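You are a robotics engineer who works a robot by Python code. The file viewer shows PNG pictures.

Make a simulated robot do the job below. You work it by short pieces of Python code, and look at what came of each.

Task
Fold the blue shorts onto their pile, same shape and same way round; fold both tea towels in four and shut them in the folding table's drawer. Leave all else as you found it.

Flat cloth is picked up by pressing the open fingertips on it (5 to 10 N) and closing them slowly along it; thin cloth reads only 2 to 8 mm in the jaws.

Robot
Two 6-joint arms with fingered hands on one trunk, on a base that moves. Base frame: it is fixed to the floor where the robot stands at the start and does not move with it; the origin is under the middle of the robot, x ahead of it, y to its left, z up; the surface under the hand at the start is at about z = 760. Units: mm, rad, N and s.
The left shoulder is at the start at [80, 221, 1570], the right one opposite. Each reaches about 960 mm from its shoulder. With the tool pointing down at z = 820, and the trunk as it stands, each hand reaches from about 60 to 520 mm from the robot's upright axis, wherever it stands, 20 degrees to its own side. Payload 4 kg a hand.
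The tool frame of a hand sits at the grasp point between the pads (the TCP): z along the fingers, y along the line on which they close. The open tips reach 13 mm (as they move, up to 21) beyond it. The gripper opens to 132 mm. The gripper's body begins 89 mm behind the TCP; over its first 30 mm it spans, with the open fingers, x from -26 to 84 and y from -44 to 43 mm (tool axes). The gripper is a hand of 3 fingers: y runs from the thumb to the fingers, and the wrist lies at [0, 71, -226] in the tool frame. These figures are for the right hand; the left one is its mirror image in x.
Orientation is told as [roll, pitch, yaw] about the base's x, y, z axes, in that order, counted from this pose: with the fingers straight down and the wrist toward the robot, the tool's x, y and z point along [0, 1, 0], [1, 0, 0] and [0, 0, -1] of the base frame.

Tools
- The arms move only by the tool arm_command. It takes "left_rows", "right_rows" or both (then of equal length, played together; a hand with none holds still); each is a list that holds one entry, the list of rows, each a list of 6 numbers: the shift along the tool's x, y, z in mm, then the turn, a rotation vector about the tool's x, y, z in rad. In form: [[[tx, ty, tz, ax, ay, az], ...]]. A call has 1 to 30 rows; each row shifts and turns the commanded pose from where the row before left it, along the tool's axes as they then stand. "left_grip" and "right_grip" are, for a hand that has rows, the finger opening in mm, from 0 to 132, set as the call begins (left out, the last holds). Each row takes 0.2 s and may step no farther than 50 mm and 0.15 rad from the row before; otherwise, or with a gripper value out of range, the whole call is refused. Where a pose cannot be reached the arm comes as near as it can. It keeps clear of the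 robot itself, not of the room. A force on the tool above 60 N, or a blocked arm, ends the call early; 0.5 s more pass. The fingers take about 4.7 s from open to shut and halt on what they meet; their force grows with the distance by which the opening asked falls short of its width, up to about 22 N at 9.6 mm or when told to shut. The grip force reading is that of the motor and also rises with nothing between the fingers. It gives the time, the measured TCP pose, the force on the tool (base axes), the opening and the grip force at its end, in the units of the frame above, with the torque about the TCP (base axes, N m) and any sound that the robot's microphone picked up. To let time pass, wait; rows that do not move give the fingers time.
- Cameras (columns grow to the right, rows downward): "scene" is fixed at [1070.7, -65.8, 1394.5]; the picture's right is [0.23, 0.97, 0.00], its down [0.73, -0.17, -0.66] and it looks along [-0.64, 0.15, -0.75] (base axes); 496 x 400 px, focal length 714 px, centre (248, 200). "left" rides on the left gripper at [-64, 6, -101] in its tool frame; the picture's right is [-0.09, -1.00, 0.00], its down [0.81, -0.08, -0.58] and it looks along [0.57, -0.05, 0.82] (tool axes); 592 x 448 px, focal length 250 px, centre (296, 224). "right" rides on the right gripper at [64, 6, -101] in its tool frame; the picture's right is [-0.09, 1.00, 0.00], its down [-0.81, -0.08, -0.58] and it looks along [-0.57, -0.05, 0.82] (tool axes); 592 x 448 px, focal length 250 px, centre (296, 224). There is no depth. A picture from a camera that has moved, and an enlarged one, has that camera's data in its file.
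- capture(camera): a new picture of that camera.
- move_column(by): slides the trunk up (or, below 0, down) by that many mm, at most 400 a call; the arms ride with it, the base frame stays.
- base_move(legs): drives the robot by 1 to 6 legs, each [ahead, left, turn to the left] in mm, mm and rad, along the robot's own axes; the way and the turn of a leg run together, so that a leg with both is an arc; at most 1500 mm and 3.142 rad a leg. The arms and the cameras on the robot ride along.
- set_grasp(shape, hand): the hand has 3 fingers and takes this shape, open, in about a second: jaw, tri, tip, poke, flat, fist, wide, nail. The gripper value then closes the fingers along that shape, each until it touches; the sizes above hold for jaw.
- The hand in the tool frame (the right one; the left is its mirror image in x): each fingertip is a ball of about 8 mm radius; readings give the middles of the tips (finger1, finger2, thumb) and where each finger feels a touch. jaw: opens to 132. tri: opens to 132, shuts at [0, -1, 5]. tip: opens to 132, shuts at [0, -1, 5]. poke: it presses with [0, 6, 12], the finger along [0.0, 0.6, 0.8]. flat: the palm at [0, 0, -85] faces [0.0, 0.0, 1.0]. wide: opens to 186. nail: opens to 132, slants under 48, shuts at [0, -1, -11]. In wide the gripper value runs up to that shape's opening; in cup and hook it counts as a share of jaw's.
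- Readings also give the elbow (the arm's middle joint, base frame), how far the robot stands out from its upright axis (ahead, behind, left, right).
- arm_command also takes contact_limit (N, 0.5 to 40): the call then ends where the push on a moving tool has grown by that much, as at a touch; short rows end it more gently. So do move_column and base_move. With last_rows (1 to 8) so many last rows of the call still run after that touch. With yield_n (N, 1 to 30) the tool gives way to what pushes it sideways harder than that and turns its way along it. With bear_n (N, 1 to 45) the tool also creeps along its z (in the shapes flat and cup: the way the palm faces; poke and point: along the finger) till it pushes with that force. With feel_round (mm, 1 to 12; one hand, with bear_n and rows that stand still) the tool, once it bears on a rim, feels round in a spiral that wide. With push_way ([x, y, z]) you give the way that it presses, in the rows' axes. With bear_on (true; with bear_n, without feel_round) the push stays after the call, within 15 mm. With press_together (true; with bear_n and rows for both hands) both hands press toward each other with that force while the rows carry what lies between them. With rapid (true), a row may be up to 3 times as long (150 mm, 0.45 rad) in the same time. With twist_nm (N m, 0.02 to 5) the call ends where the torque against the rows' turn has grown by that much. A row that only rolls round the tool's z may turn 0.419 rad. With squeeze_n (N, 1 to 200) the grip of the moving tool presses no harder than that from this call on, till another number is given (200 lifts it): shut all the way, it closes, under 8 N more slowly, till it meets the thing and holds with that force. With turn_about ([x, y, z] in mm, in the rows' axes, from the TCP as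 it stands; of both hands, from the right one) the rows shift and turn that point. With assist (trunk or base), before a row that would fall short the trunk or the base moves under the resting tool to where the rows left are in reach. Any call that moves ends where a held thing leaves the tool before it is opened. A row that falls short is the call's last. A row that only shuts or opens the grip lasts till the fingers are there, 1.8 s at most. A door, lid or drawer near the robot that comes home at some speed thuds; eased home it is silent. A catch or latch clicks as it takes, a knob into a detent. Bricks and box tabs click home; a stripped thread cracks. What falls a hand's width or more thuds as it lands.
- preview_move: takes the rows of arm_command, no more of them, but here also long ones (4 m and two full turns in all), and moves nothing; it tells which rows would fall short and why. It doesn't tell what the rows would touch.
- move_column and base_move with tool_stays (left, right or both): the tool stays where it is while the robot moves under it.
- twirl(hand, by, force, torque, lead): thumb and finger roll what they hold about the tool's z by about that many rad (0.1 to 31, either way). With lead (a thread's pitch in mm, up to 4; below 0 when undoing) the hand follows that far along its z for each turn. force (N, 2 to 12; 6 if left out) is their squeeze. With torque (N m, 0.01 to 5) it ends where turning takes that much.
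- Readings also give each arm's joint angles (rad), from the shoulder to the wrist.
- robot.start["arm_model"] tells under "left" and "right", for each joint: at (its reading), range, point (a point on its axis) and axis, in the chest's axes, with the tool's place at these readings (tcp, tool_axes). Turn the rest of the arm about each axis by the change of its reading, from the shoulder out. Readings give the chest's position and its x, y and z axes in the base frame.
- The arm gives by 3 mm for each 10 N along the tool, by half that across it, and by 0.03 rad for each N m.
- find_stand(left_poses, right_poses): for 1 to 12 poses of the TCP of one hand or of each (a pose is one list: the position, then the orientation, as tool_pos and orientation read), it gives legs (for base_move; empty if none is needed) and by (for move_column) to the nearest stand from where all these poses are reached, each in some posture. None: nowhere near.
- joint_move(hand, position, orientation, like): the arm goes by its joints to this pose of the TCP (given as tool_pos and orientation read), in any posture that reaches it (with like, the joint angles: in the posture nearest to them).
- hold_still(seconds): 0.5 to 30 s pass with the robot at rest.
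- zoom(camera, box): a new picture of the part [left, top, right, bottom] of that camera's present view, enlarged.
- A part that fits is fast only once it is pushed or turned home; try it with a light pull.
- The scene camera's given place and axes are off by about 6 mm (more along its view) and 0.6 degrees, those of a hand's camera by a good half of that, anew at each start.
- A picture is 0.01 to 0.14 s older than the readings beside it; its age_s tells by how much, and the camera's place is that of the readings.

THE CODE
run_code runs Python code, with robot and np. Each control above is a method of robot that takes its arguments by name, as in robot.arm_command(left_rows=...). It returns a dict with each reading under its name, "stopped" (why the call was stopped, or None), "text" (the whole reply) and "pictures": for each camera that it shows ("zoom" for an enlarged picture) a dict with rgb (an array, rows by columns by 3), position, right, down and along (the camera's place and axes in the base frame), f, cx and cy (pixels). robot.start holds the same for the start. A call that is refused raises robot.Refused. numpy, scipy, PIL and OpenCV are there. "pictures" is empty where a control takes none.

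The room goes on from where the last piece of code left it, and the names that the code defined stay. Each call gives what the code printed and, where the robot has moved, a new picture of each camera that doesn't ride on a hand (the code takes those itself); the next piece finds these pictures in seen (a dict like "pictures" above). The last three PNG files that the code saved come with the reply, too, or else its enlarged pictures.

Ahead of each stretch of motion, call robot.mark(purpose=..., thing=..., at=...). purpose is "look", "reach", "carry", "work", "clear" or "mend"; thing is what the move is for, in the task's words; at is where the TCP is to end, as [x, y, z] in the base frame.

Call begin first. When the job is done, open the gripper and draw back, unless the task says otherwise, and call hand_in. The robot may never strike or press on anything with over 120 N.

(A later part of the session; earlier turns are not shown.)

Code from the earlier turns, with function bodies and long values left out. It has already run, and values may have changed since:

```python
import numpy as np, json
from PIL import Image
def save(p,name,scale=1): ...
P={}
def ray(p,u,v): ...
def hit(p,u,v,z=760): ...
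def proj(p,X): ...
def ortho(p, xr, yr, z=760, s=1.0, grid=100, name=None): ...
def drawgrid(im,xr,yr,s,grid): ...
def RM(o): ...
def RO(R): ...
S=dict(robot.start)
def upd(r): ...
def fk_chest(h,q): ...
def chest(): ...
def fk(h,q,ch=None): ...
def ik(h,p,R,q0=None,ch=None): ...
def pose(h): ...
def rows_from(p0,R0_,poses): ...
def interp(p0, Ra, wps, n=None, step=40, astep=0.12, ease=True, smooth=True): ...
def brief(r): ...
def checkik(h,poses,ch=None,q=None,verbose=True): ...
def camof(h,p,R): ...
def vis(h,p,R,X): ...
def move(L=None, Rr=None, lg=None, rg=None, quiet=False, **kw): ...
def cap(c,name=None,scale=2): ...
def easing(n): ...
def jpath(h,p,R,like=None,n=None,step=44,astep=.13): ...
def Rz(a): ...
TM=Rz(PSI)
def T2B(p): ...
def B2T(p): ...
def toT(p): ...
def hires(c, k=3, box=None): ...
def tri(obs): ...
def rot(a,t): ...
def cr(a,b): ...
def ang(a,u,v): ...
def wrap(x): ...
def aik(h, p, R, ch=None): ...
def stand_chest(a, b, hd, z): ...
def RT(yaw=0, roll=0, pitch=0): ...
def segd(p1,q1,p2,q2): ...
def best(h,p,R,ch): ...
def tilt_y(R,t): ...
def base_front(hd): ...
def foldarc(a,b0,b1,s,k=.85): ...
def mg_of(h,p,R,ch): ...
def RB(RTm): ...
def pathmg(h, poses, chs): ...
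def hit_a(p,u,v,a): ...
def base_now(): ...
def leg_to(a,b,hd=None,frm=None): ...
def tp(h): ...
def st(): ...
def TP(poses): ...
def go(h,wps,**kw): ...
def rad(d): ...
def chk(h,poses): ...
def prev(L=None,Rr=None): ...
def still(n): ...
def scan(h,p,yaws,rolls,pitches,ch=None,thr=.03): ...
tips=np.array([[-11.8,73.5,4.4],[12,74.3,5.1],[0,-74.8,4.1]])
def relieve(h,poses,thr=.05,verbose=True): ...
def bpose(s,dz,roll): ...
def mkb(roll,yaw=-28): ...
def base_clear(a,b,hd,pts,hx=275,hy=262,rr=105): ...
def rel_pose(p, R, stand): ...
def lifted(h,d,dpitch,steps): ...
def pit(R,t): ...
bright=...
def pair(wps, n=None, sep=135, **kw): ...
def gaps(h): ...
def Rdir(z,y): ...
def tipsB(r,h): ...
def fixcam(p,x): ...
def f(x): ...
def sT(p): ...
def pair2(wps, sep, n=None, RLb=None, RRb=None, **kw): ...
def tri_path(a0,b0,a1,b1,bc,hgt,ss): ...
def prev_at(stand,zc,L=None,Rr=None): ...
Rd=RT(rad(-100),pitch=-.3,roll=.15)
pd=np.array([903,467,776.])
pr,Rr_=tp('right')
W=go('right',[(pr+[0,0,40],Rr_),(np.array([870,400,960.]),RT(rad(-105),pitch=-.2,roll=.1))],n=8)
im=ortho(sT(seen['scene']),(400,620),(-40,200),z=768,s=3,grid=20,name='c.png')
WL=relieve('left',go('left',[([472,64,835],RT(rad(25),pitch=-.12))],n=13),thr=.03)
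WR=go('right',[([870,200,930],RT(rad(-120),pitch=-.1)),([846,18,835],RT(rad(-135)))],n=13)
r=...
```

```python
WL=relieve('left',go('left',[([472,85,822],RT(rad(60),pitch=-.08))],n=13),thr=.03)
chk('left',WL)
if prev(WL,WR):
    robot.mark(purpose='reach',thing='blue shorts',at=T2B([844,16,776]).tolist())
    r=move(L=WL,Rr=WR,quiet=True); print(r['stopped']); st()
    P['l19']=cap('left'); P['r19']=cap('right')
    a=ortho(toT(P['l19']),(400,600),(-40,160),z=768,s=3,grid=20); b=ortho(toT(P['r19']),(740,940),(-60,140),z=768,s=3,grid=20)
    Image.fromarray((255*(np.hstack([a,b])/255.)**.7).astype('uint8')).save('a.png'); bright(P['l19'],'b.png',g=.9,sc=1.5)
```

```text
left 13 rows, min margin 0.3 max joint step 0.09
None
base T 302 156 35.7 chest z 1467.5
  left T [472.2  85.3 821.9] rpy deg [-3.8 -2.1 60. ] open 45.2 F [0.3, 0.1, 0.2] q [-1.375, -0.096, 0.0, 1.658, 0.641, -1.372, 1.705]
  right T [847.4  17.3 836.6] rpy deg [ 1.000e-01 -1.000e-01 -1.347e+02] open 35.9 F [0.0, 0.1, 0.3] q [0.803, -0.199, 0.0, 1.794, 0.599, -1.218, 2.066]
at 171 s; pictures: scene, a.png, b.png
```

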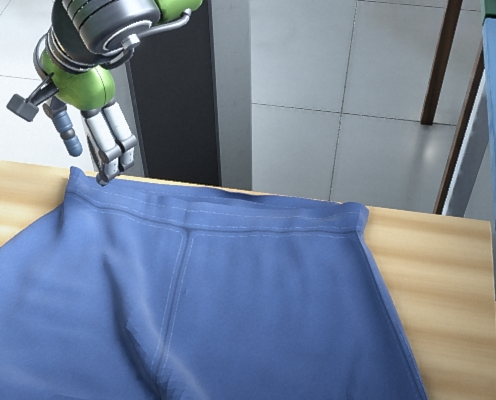

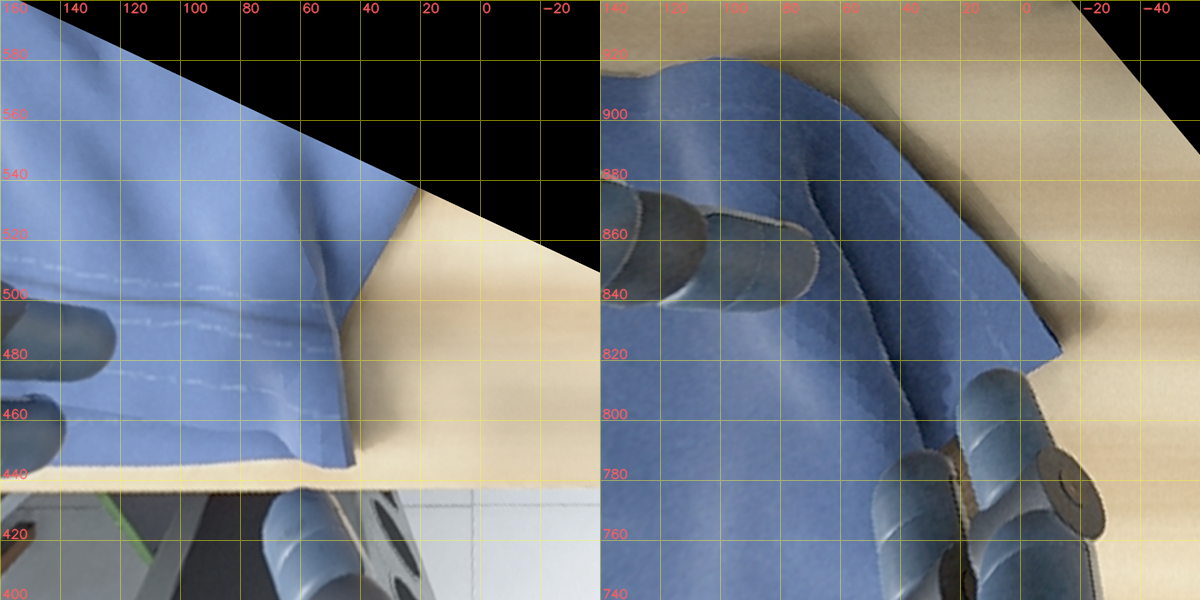

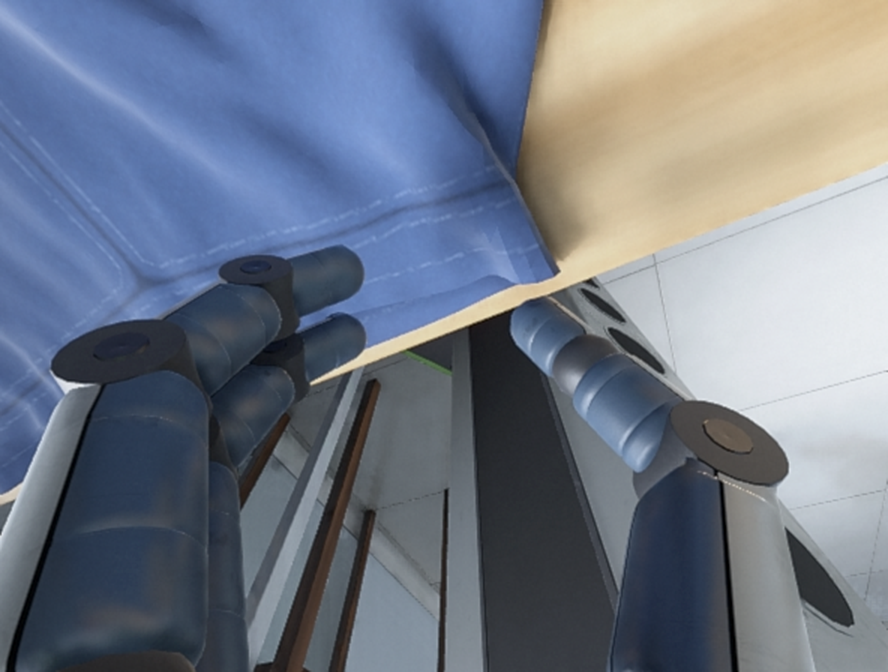

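```python
WR=go('right',[([845,25,781],RT(rad(-135)))],n=7)
for yl,c in[(30,(481,69)),(45,(479,73)),(60,(477,77))]:
    WL=go('left',[([c[0],c[1],781],RT(rad(yl)))],n=7)
    if chk('left',WL)>0.02 and prev(WL,WR): break
print(yl)
r=move(L=WL,Rr=WR,lg=38,quiet=True); print(r['stopped'])
def press(hs,n=7,tries=3):
    for i in range(tries):
        todo=[h for h in hs if i==0 or S[h+'_contact_force'][2]-F0[h]<n*.6]
        if not todo: break
        r=upd(robot.arm_command(**{h+'_rows':still(4 if i==0 else 3) for h in todo},bear_n=n))
F0={h:S[h+'_contact_force'][2] for h in['left','right']}
press(['left','right']); st()
robot.mark(purpose='work',thing='blue shorts',at=T2B([845,25,776]).tolist())
r=upd(robot.arm_command(left_rows=still(8),right_rows=still(8),left_grip=0,right_grip=0,bear_n=7)); print(r['stopped']); st(); print(gaps('left'),gaps('right'))
for c,n in[('left','a.png'),('right','b.png')]:
    z=robot.zoom(camera=c,box=[150,100,450,326])['pictures']['zoom']; bright(z,n,g=.8,sc=1.4)
```

```text
left 7 rows, min margin 0.36 max joint step 0.08
30
None
base T 302 157 35.7 chest z 1467.6
  left T [480.6  69.6 776. ] rpy deg [-0.1 -0.1 30.1] open 38.6 F [0.0, 0.6, 6.1] q [-1.363, 0.113, 0.0, 1.281, 0.66, -1.623, 1.223]
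  right T [845.5  26.  776. ] rpy deg [ 1.000e-01 -1.000e-01 -1.352e+02] open 35.7 F [-1.0, 0.1, 7.2] q [0.775, -0.18, 0.0, 1.595, 0.635, -1.052, 1.986]
None
base T 302 156 35.7 chest z 1467.6
  left T [481.4  69.5 776.3] rpy deg [-0.2 -0.3 30.2] open 2.7 F [1.2, -0.3, 6.8] q [-1.363, 0.112, 0.0, 1.285, 0.658, -1.621, 1.225]
  right T [845.7  26.1 776.4] rpy deg [ 2.000e-01  1.000e-01 -1.352e+02] open 0.0 F [-1.0, -1.4, 6.6] q [0.775, -0.182, 0.0, 1.6, 0.637, -1.051, 1.983]
[7.0, 6.4] [3.1, 5.3]
at 178 s; pictures: scene, a.png, b.png
```

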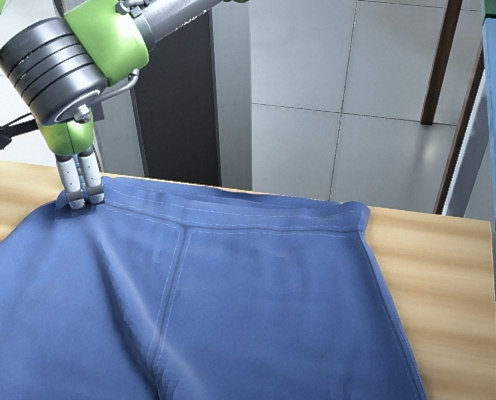

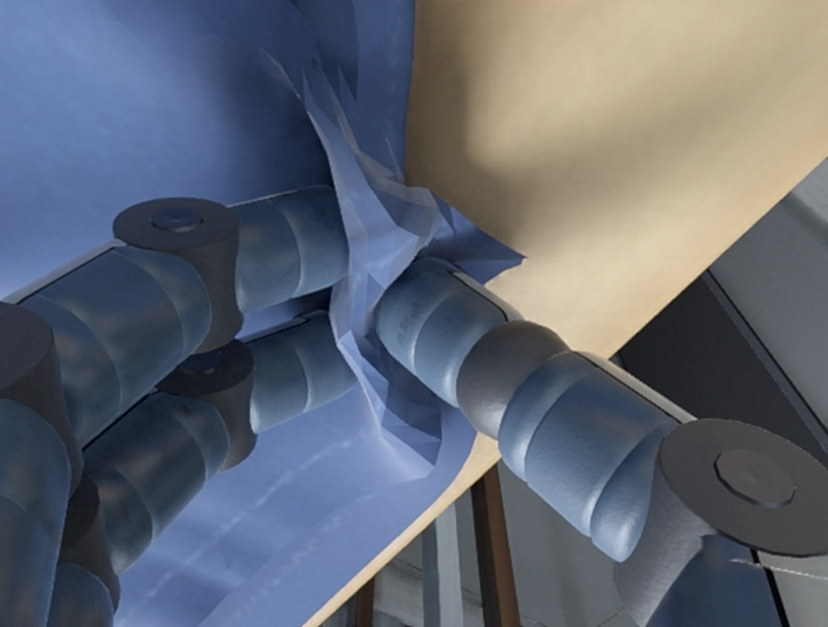

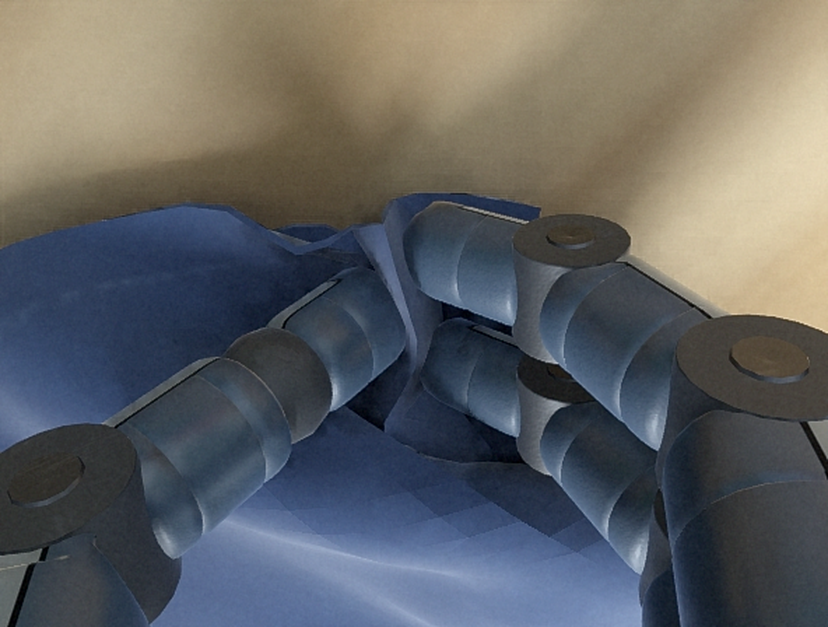

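```python
WL=relieve('left',go('left',[([483,72,800],RT(rad(30),pitch=-.05)),([486,110,850],RT(rad(28),pitch=-.3,roll=-.08)),([488,205,905],RT(rad(20),pitch=-.6,roll=-.3))],n=16),thr=.03)
WR=go('right',[([858,15,825],RT(rad(-125))),([882,60,915],RT(rad(-108),roll=-.1)),([885,212,1010],RT(rad(-100),pitch=-.12,roll=-.3))],n=16)
chk('left',WL); chk('right',WR); print([round(np.linalg.norm(a[0]-b[0])) for a,b in zip(WL,WR)])
if prev(WL,WR):
    robot.mark(purpose='work',thing='blue shorts',at=T2B([885,212,1010]).tolist())
    r=move(L=WL,Rr=WR,quiet=True); print(r['stopped']); st()
    P['l20']=cap('left'); P['r20']=cap('right'); bright(P['l20'],'a.png',sc=1.6); bright(P['r20'],'b.png',sc=1.6)
```

```text
left 16 rows, min margin 0.34 max joint step 0.08
right 16 rows, min margin 0.29 max joint step 0.1
[369, 373, 378, 384, 391, 398, 403, 405, 406, 407, 408, 409, 409, 410, 411, 411]
left hand would fall short: row 4 (row 4: the arm would meet the other arm; short by 11.0 mm and 0.052 rad; another posture of the arm reaches the last pose; with assist the robot looks for a place from which the rows are in reach)
right hand would fall short: row 4 (row 4: the arm would meet the other arm; short by 12.0 mm and 0.035 rad; another posture of the arm reaches the last pose; with assist the robot looks for a place from which the rows are in reach)
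left fingertips at the last pose, as now bent (base frame): [[543.0, -23.0, 910.0], [543.0, -2.0, 898.0], [525.0, -14.0, 897.0]]
right fingertips at the last pose, as now bent (base frame): [[899.0, -182.0, 1007.0], [879.0, -170.0, 1003.0], [897.0, -163.0, 1001.0]]
at 178 s; pictures: scene
```

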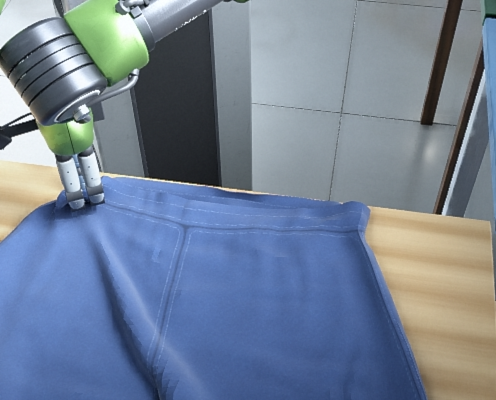

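```python
WL=relieve('left',go('left',[([483,82,800],RT(rad(30),pitch=-.08,roll=-.15)),([486,125,850],RT(rad(28),pitch=-.3,roll=-.28)),([488,205,905],RT(rad(20),pitch=-.6,roll=-.35))],n=16),thr=.03)
chk('left',WL); print([round(np.linalg.norm(a[0]-b[0])) for a,b in zip(WL,WR)])
if prev(WL,WR):
    robot.mark(purpose='work',thing='blue shorts',at=T2B([885,212,1010]).tolist())
    r=move(L=WL,Rr=WR,quiet=True); print(r['stopped']); st()
    P['l20']=cap('left'); P['r20']=cap('right'); bright(P['l20'],'a.png',sc=1.6); bright(P['r20'],'b.png',sc=1.6)
```

```text
left 16 rows, min margin 0.38 max joint step 0.07
[369, 374, 380, 387, 394, 401, 406, 408, 409, 409, 410, 410, 411, 411, 411, 411]
None
base T 302 156 35.7 chest z 1467.5
  left T [488. 205. 903.] rpy deg [-32.9 -22.5  33. ] open 2.7 F [2.8, -1.3, 0.8] q [-1.044, -0.513, 0.0, 2.145, 0.548, -1.463, 0.675]
  right T [ 884.4  211.8 1006.8] rpy deg [   9.7  -15.5 -100.3] open 0.0 F [-1.0, 1.0, -0.4] q [0.131, 0.115, 0.0, 1.988, 0.253, -1.716, 2.246]
at 183 s; pictures: scene, a.png, b.png
```

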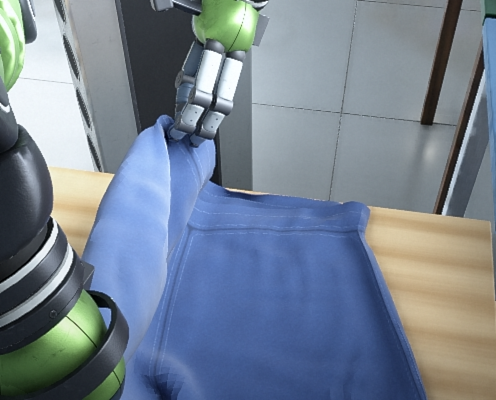

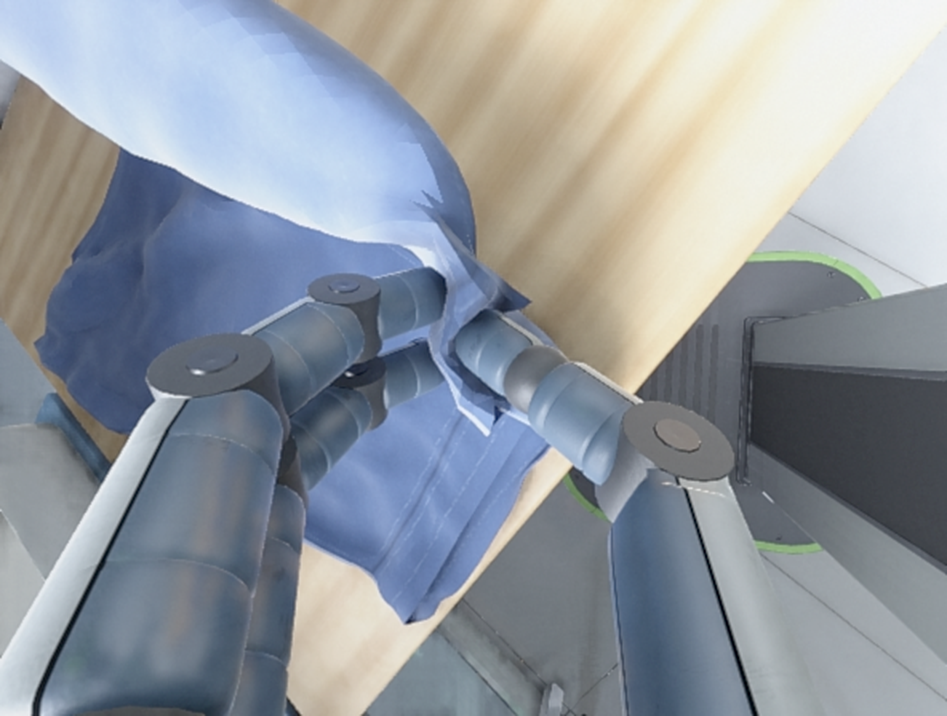

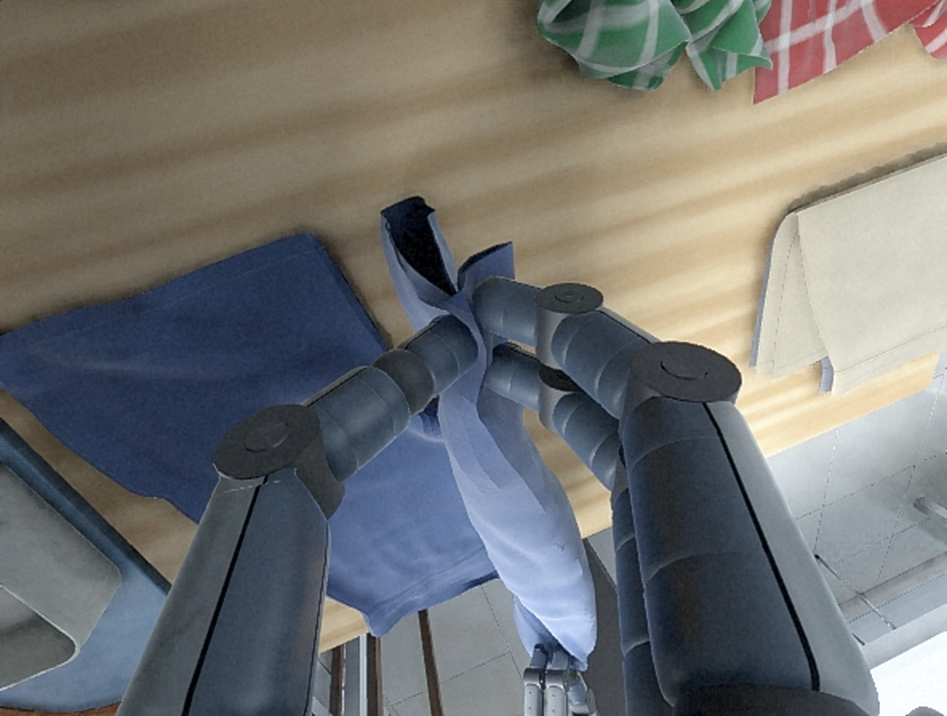

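```python
WL=relieve('left',go('left',[([489,240,880],RT(rad(18),pitch=-.58,roll=-.42)),([492,325,812],RT(rad(10),pitch=-.55,roll=-.65))],n=13),thr=.03)
WR=go('right',[([885,268,992],RT(rad(-100),pitch=-.16,roll=-.33)),([886,435,828],RT(rad(-100),pitch=-.28,roll=-.33))],n=13)
chk('left',WL); chk('right',WR); print([round(np.linalg.norm(a[0]-b[0])) for a,b in zip(WL,WR)])
if prev(WL,WR):
    robot.mark(purpose='work',thing='blue shorts',at=T2B([888,478,795]).tolist())
    r=move(L=WL,Rr=WR,quiet=True); print(r['stopped']); st()
    P['l21']=cap('left'); P['r21']=cap('right'); bright(P['l21'],'a.png',sc=1.6); bright(P['r21'],'b.png',sc=1.6)
    im=ortho(toT(P['r21']),(420,980),(160,580),z=772,s=2,grid=20); Image.fromarray((255*(im/255.)**.65).astype('uint8')).save('c.png')
```

```text
left 13 rows, min margin 0.2 max joint step 0.1
right 13 rows, min margin 0.31 max joint step 0.13
[410, 411, 412, 412, 412, 412, 412, 412, 411, 410, 410, 410, 409]
None
base T 302 156 35.7 chest z 1467.5
  left T [491.1 324.6 811.5] rpy deg [-44.4 -17.5  27.9] open 2.7 F [4.4, -1.6, 2.0] q [-0.19, -0.393, 0.0, 1.719, 0.613, -1.805, -0.344]
  right T [885.8 434.  827.4] rpy deg [ 19.1 -16.2 -99.8] open 0.0 F [-1.7, -0.4, 0.4] q [-0.298, 0.419, 0.0, 1.005, -0.04, -0.916, 2.517]
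at 186 s; pictures: scene, a.png, b.png, c.png
```

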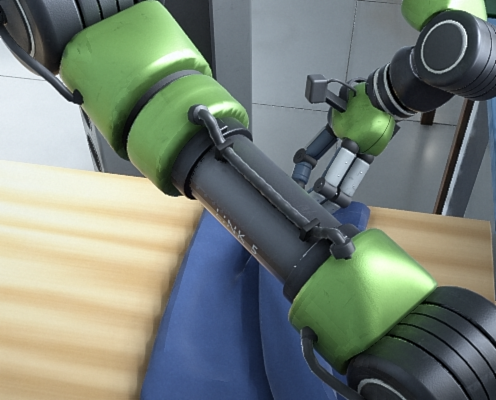

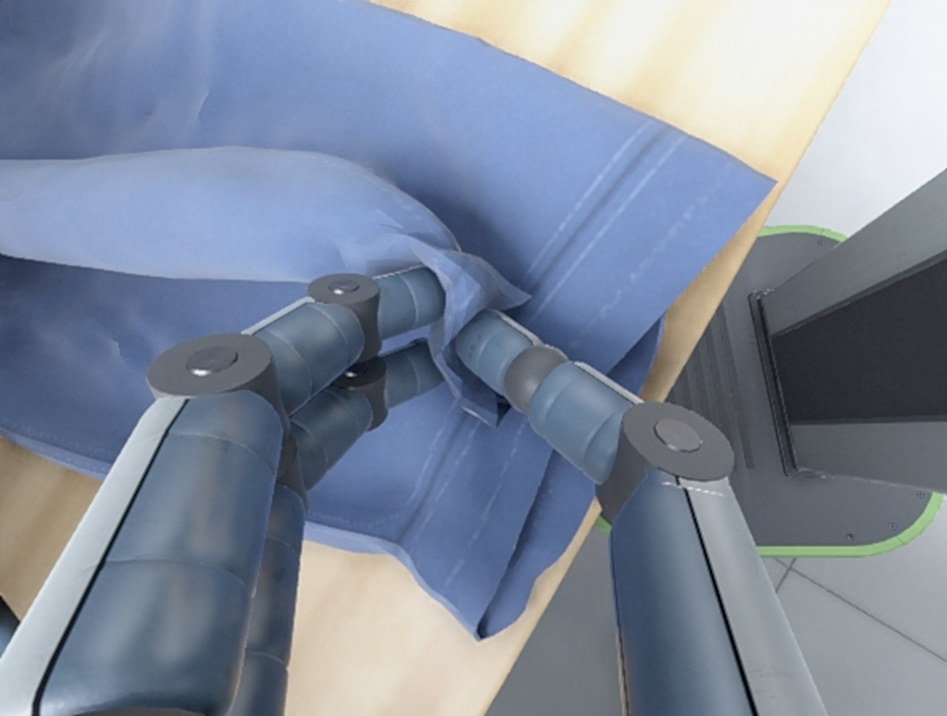

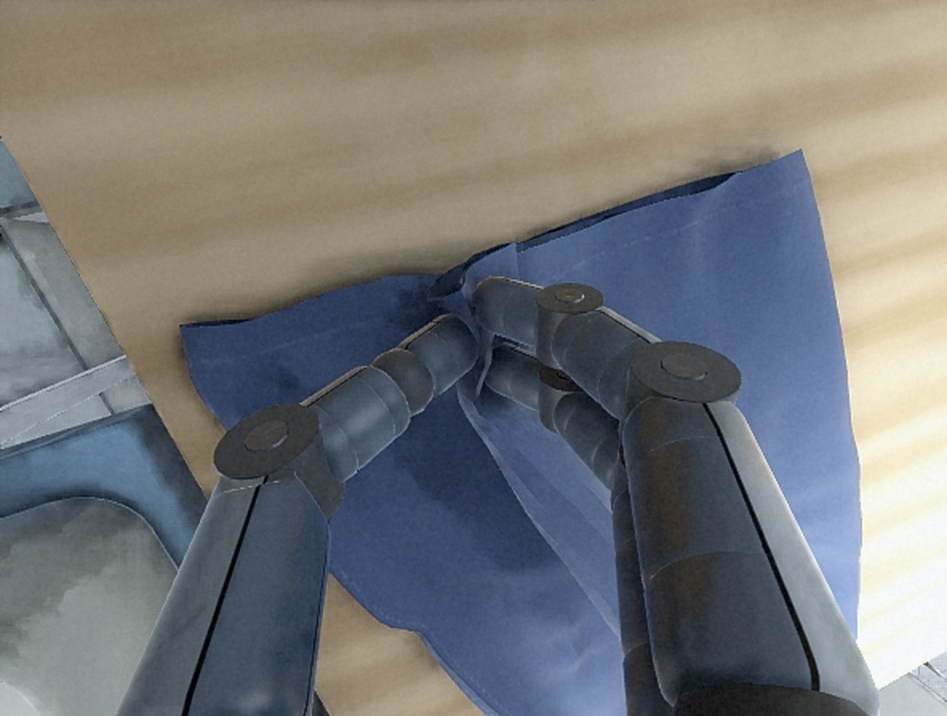

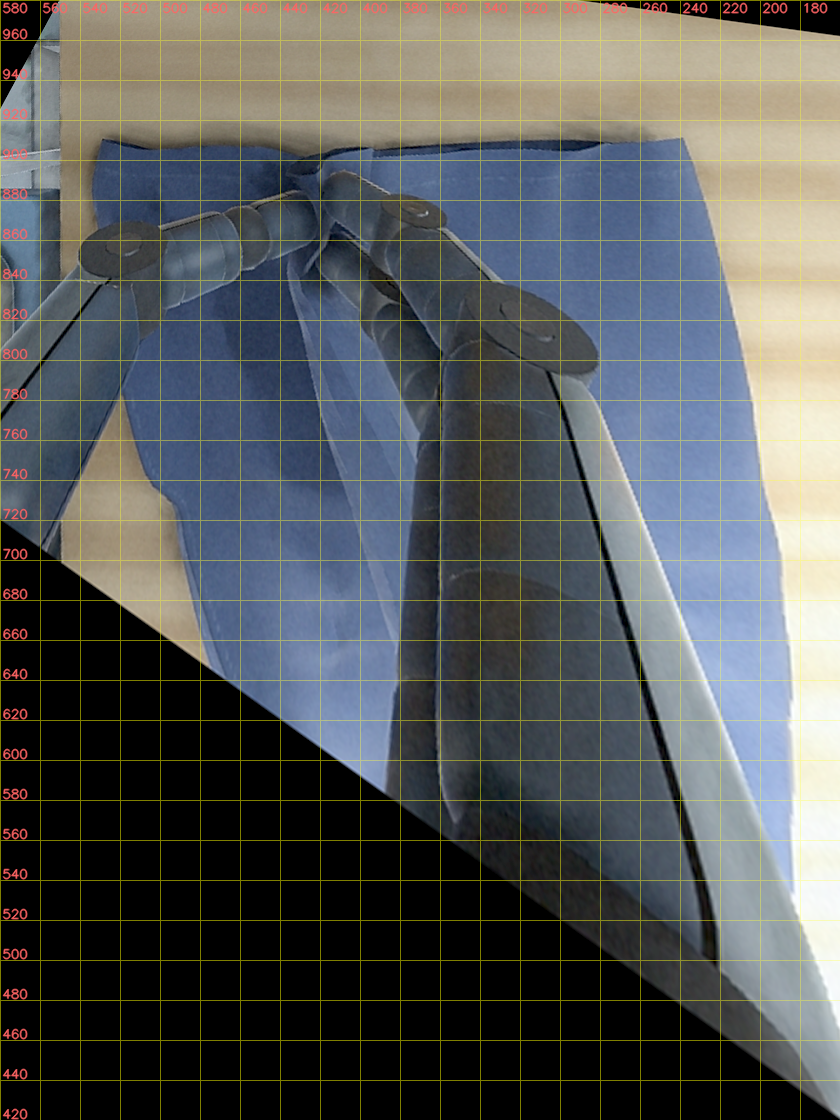

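```python
a=ortho(toT(P['l21']),(420,760),(160,520),z=775,s=2.2,grid=20); b=ortho(sT(seen['scene']),(420,760),(160,520),z=775,s=2.2,grid=20)
Image.fromarray((255*(np.hstack([a,b])/255.)**.8).astype('uint8')).save('a.png')
```

```text
at 186 s; pictures: a.png
```

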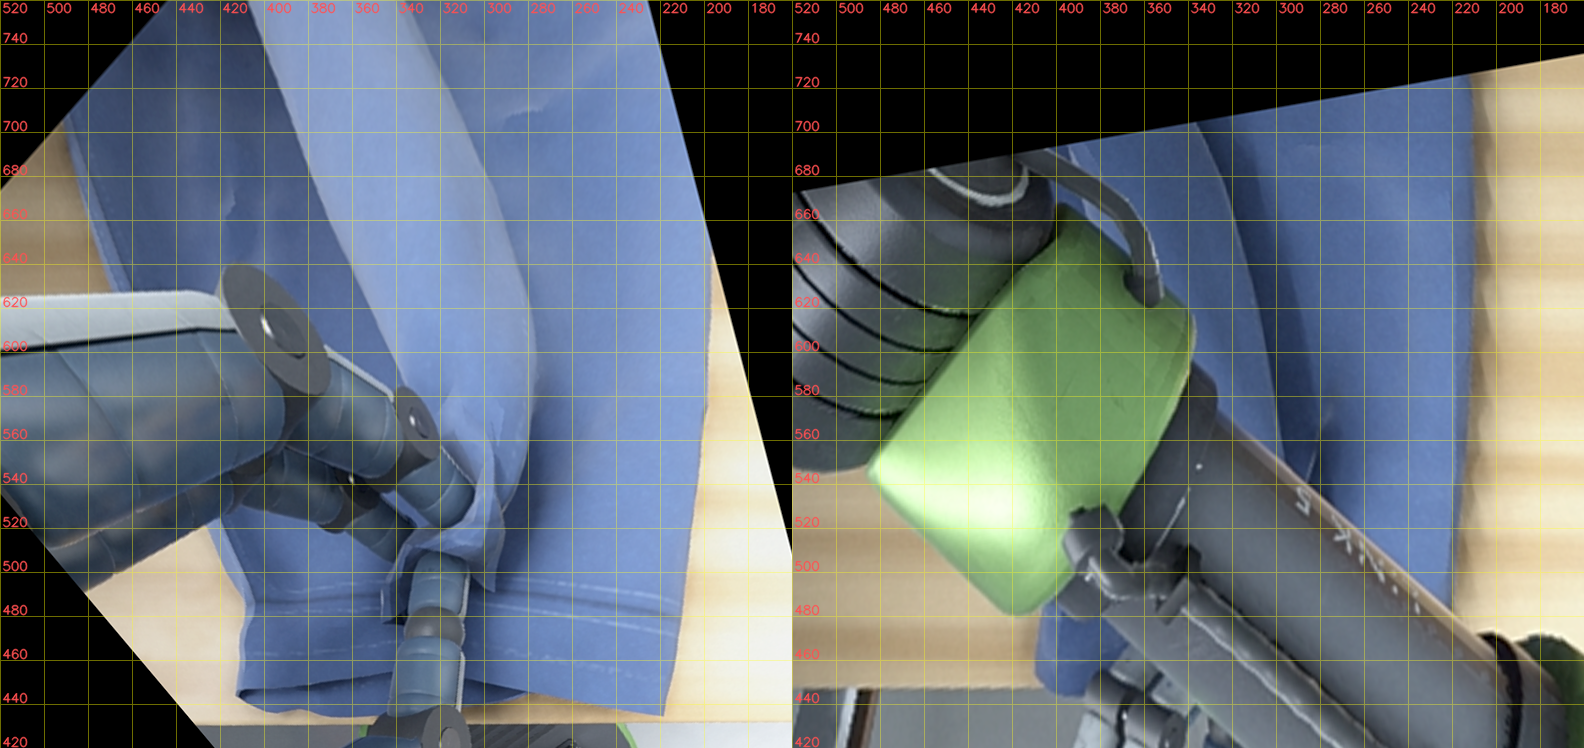

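```python
WL=relieve('left',go('left',[([493,354,800],RT(rad(5),pitch=-.52,roll=-.75))],n=6),thr=.03)
WR=go('right',[([884,488,797],RT(rad(-100),pitch=-.33,roll=-.3))],n=6)
chk('left',WL); chk('right',WR); print([round(np.linalg.norm(a[0]-b[0])) for a,b in zip(WL,WR)])
if prev(WL,WR):
    r=move(L=WL,Rr=WR,quiet=True); print(r['stopped']); st()
    pl,Rl=tp('left'); pr,Rr_=tp('right')
    WL=TP([(pl+np.array([-.8,3.5,.3])*k,Rl) for k in range(1,6)]); p5=pl+np.array([-4,17.5,1.5])
    WL+=relieve('left',TP(interp(p5,Rl,[(np.array([484,405,815.]),RT(rad(5),pitch=-.55,roll=-.65)),(np.array([520,400,880.]),RT(rad(-5),pitch=-.55,roll=-.2))],n=7)),thr=.03)
    WR=TP([(pr+np.array([0,3.,.5])*k,Rr_) for k in range(1,6)]); p5=pr+np.array([0,15,2.5])
    WR+=TP(interp(p5,Rr_,[(np.array([884,520,830.]),RT(rad(-100),pitch=-.33,roll=-.2)),(np.array([875,430,970.]),RT(rad(-100),pitch=-.2,roll=0))],n=7))
    chk('left',WL); chk('right',WR)
    if prev(WL,WR):
        robot.mark(purpose='clear',thing='blue shorts',at=T2B([875,430,970]).tolist())
        r=move(L=WL,Rr=WR,lg=60,rg=40,quiet=True); print(r['stopped']); st()
        P['l22']=cap('left'); P['r22']=cap('right'); bright(P['l22'],'a.png',sc=1.6); bright(P['r22'],'b.png',sc=1.6)
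        a=ortho(toT(P['r22']),(420,980),(180,580),z=780,s=2,grid=20); b=ortho(toT(P['l22']),(420,980),(180,580),z=780,s=2,grid=20); Image.fromarray((255*(np.hstack([a,b])/255.)**.7).astype('uint8')).save('c.png')
```

```text
left 6 rows, min margin 0.11 max joint step 0.05
right 6 rows, min margin 0.35 max joint step 0.12
[410, 411, 411, 412, 413, 413]
None
base T 302 156 35.7 chest z 1467.5
  left T [493.3 354.7 799.9] rpy deg [-48.3 -17.6  25.1] open 2.7 F [4.7, -1.9, 1.3] q [-0.04, -0.302, 0.0, 1.587, 0.557, -1.897, -0.567]
  right T [884.6 488.2 797.2] rpy deg [  21.5  -13.9 -100. ] open 0.0 F [-2.9, -0.7, 0.2] q [-0.367, 0.621, 0.0, 0.559, -0.134, -0.625, 2.644]
left 12 rows, min margin 0.05 max joint step 0.12
right 12 rows, min margin -9 max joint step 0.27
None
base T 302 156 35.7 chest z 1467.5
  left T [519.7 399.8 880.6] rpy deg [-10.4 -31.9   1.2] open 60.4 F [2.1, -1.0, 0.9] q [-0.374, -0.412, 0.0, 2.087, 0.106, -1.85, -0.314]
  right T [874.7 428.  969.1] rpy deg [ 11.5   2.3 -99.6] open 39.8 F [0.0, -0.3, 0.2] q [-0.183, 0.241, 0.0, 1.663, 0.276, -1.19, 2.466]
at 191 s; pictures: scene, a.png, b.png, c.png
```

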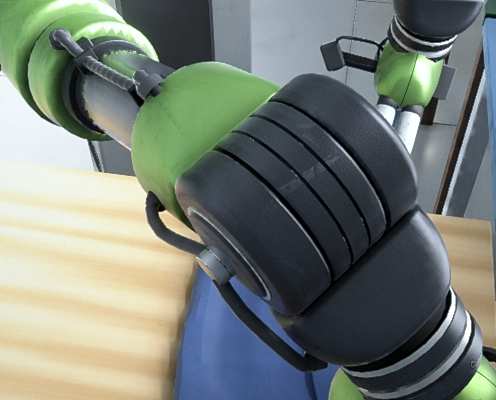

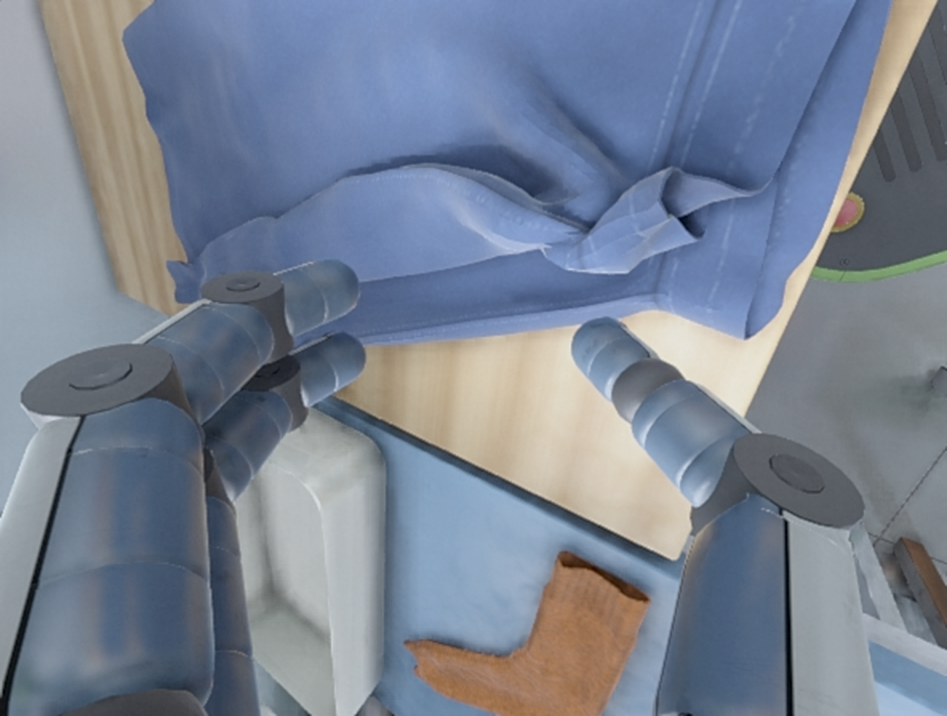

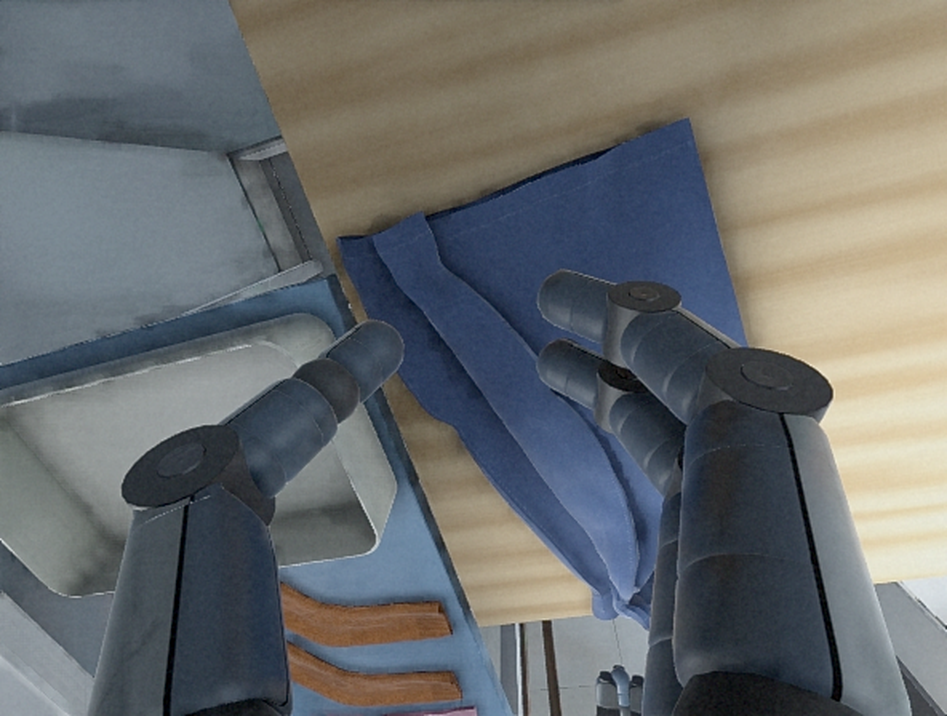

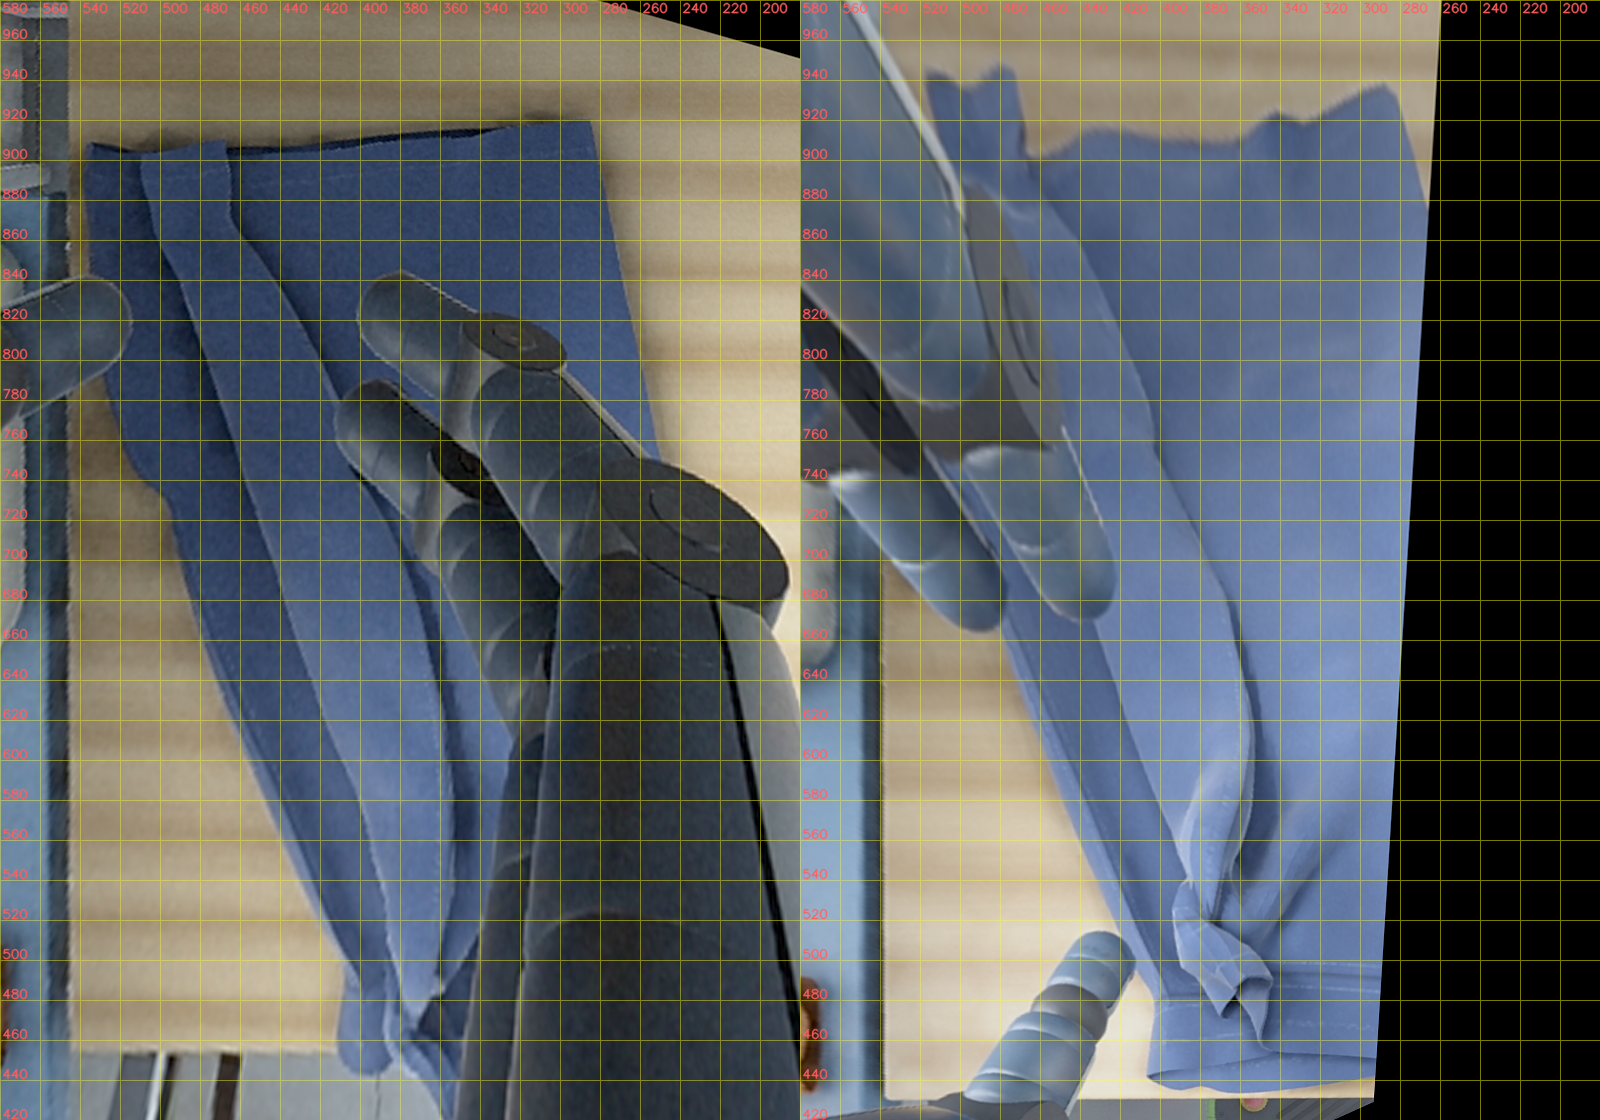

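```python
def bposeg(c,nv,s,dz,roll,yaw,zb=770):
    R=mkb(roll,yaw); z=zb-((tips@R.T)[:,2].min()-8); return (np.array([c[0],c[1],z+dz])+s*np.array([nv[0],nv[1],0]),R)
for yaw in[24,10,0]:
    sw=[bposeg((700,385),(-.38,.925),*x,yaw) for x in [(-38,3,.55),(-26,0,.55),(-13,0,.55),(0,0,.55),(14,0,.55),(28,1,.52),(42,3,.5),(56,5,.48),(70,6,.45),(84,7,.42),(98,8,.4),(112,9,.4),(124,14,.4)]]
    print(yaw,[float(round(2.00713+aik('left',*w)[0][0][5],2)) for w in TP(sw)])
```

```text
Traceback (most recent call last):
  File "code78", line 6, in <module>
    print(yaw,[float(round(2.00713+aik('left',*w)[0][0][5],2)) for w in TP(sw)])
                                   ~~~~~~~~~~~~~~^^^
IndexError: list index out of range
at 191 s; pictures: none, as the robot has not moved
```

```python
def mgT(h,w): return round(float(mg_of(h,T2B(w[0]),TM@w[1],None)),2)
for yaw in[24,10,35]:
    for roll in[.15,.3,.45]:
        sw=[bposeg((700,385),(-.38,.925),s,0,roll,yaw) for s in[-38,0,60,124]]
        print(yaw,roll,[mgT('left',w) for w in sw],[mgT('right',w) for w in sw])
```

```text
24 0.15 [-9.0, 0.16, 0.07, 0.03] [0.04, 0.09, 0.18, 0.32]
24 0.3 [-9.0, -9.0, 0.1, 0.04] [0.07, 0.12, 0.21, 0.33]
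24 0.45 [-9.0, -9.0, 0.15, 0.08] [0.09, 0.15, 0.24, 0.35]
10 0.15 [0.16, 0.13, 0.06, 0.03] [0.13, 0.18, 0.27, 0.39]
10 0.3 [-9.0, 0.18, 0.07, 0.04] [0.17, 0.22, 0.32, 0.43]
10 0.45 [-9.0, -9.0, 0.11, 0.06] [0.2, 0.27, 0.36, 0.47]
35 0.15 [0.16, 0.19, 0.1, 0.05] [-0.0, 0.04, 0.13, 0.3]
35 0.3 [-9.0, -9.0, 0.14, 0.07] [0.01, 0.06, 0.15, 0.29]
35 0.45 [-9.0, -9.0, -9.0, 0.13] [0.03, 0.08, 0.17, 0.3]
at 191 s; pictures: none, as the robot has not moved
```

```python
sw=[bposeg((702,386),(-.38,.925),*x,16) for x in [(-40,3,.5),(-27,0,.5),(-13,0,.5),(0,0,.5),(14,0,.5),(28,1,.5),(42,3,.48),(56,5,.46),(70,6,.44),(84,7,.42),(98,8,.4),(112,9,.4),(124,16,.4)]]
q_=jpath('right',T2B(sw[0][0]+[0,-5,40]),TM@rot((0,1,0),-.1)@sw[0][1],n=20)
WR=q_+TP([(sw[0][0]+[0,-3,20],rot((0,1,0),-.05)@sw[0][1])])
WL=relieve('left',go('left',[([480,505,930],RT(rad(-5),pitch=-.6,roll=0))],n=8),thr=.03)
chk('left',WL); chk('right',WR); print([round(w[0][2]) for w in WR])
if prev(WL,WR):
    robot.mark(purpose='mend',thing='blue shorts',at=T2B(sw[-1][0]).tolist())
    r=move(L=WL,Rr=WR,rg=132,quiet=True); print(r['stopped'])
    e=(sw[-1][0]+[0,4,25],rot((0,1,0),-.1)@sw[-1][1])
    W=TP(sw)+TP([e]+interp(*e,[(np.array([690,400,900.]),RT(rad(8),pitch=-.35,roll=.25))],n=6))
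    chk('right',W)
    if prev(None,W):
        r=move(Rr=W,quiet=True); print(r['stopped']); st()
        P['l23']=cap('left'); P['r23']=cap('right'); bright(P['l23'],'a.png',sc=1.6); bright(P['r23'],'b.png',sc=1.6)
```

```text
left 8 rows, min margin 0.14 max joint step 0.06
right 21 rows, min margin 0.1 max joint step 0.12
[964, 955, 944, 934, 924, 915, 906, 897, 888, 879, 871, 863, 855, 849, 842, 837, 833, 830, 828, 828, 808]
None
right 20 rows, min margin 0.15 max joint step 0.18
None
base T 302 156 35.7 chest z 1467.5
  left T [479.9 504.9 929.4] rpy deg [  3.4 -34.3  -6.1] open 60.4 F [2.0, -0.3, 1.0] q [-0.028, -0.468, 0.0, 2.265, -0.105, -1.843, -0.689]
  right T [689.8 399.3 899.9] rpy deg [ 12.4 -21.1   3.3] open 131.6 F [-0.1, -0.9, 0.1] q [-0.438, -0.016, 0.0, 1.812, 0.387, -1.819, 0.981]
at 200 s; pictures: scene, a.png, b.png
```

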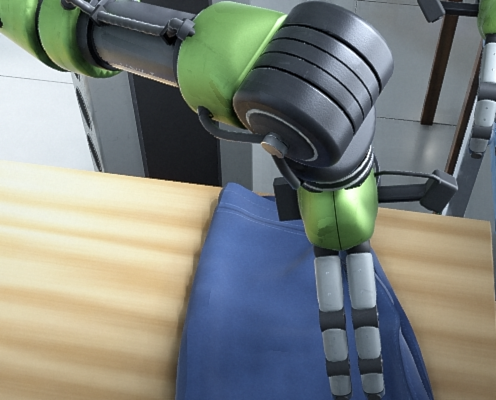

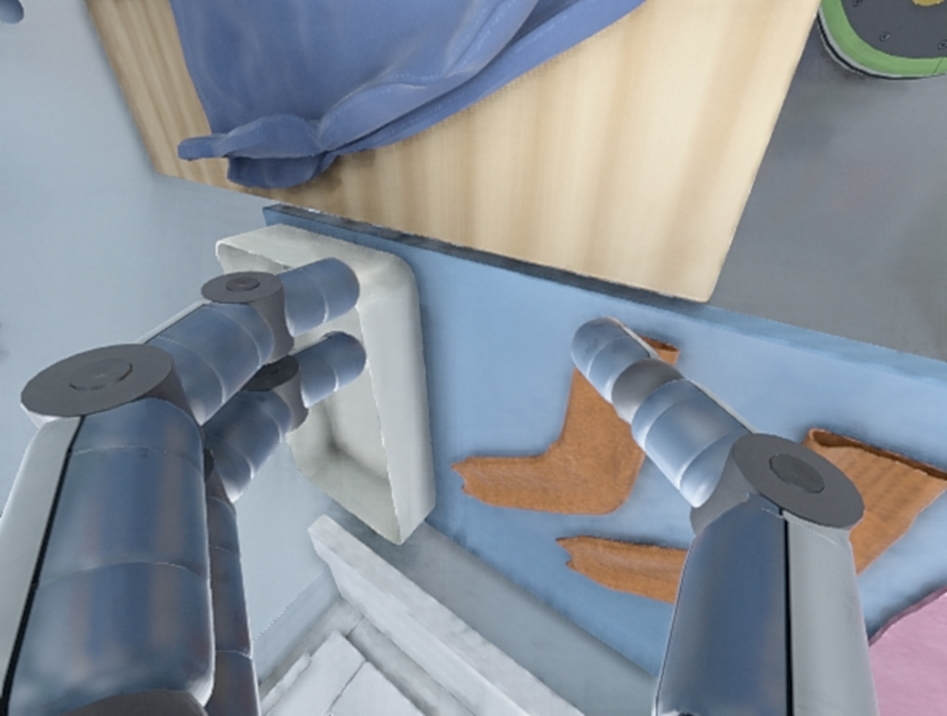

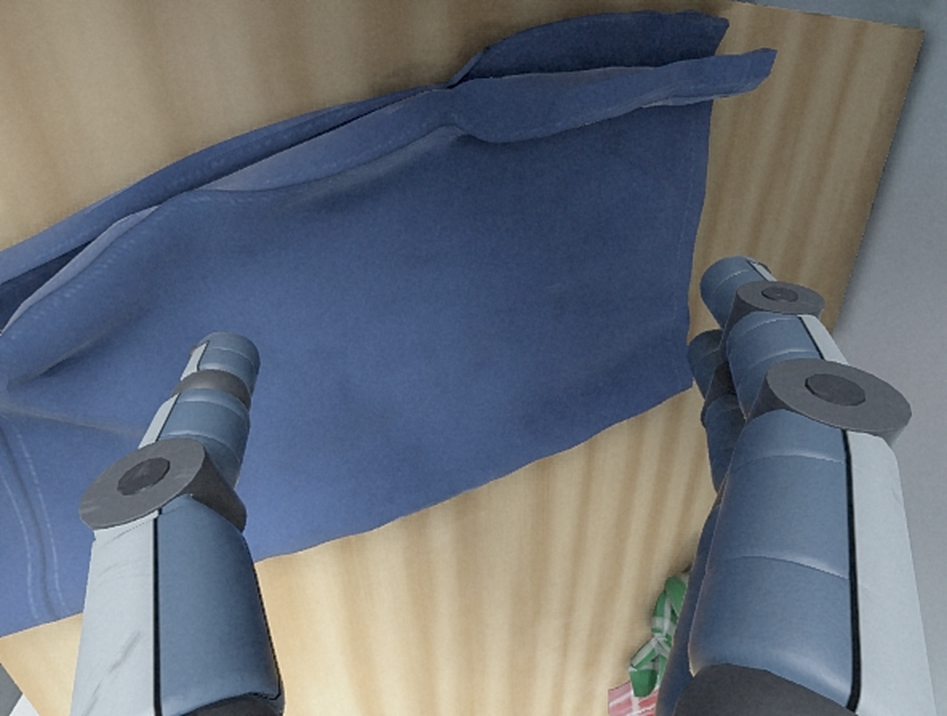

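```python
P['r23h']=hires('right',3)
a=ortho(toT(P['r23h']),(420,980),(180,580),z=782,s=2,grid=20); b=ortho(sT(seen['scene']),(420,980),(180,580),z=778,s=2,grid=20); Image.fromarray((255*(np.hstack([a,b])/255.)**.7).astype('uint8')).save('c.png')
print(tri([(toT(P['l23']),180/1.6,150/1.6),(toT(P['r23']),775/1.6,50/1.6)]))
```

```text
(array([884.61721056, 500.02787115, 826.54362892]), [3.8, 3.8])
at 200 s; pictures: c.png
```

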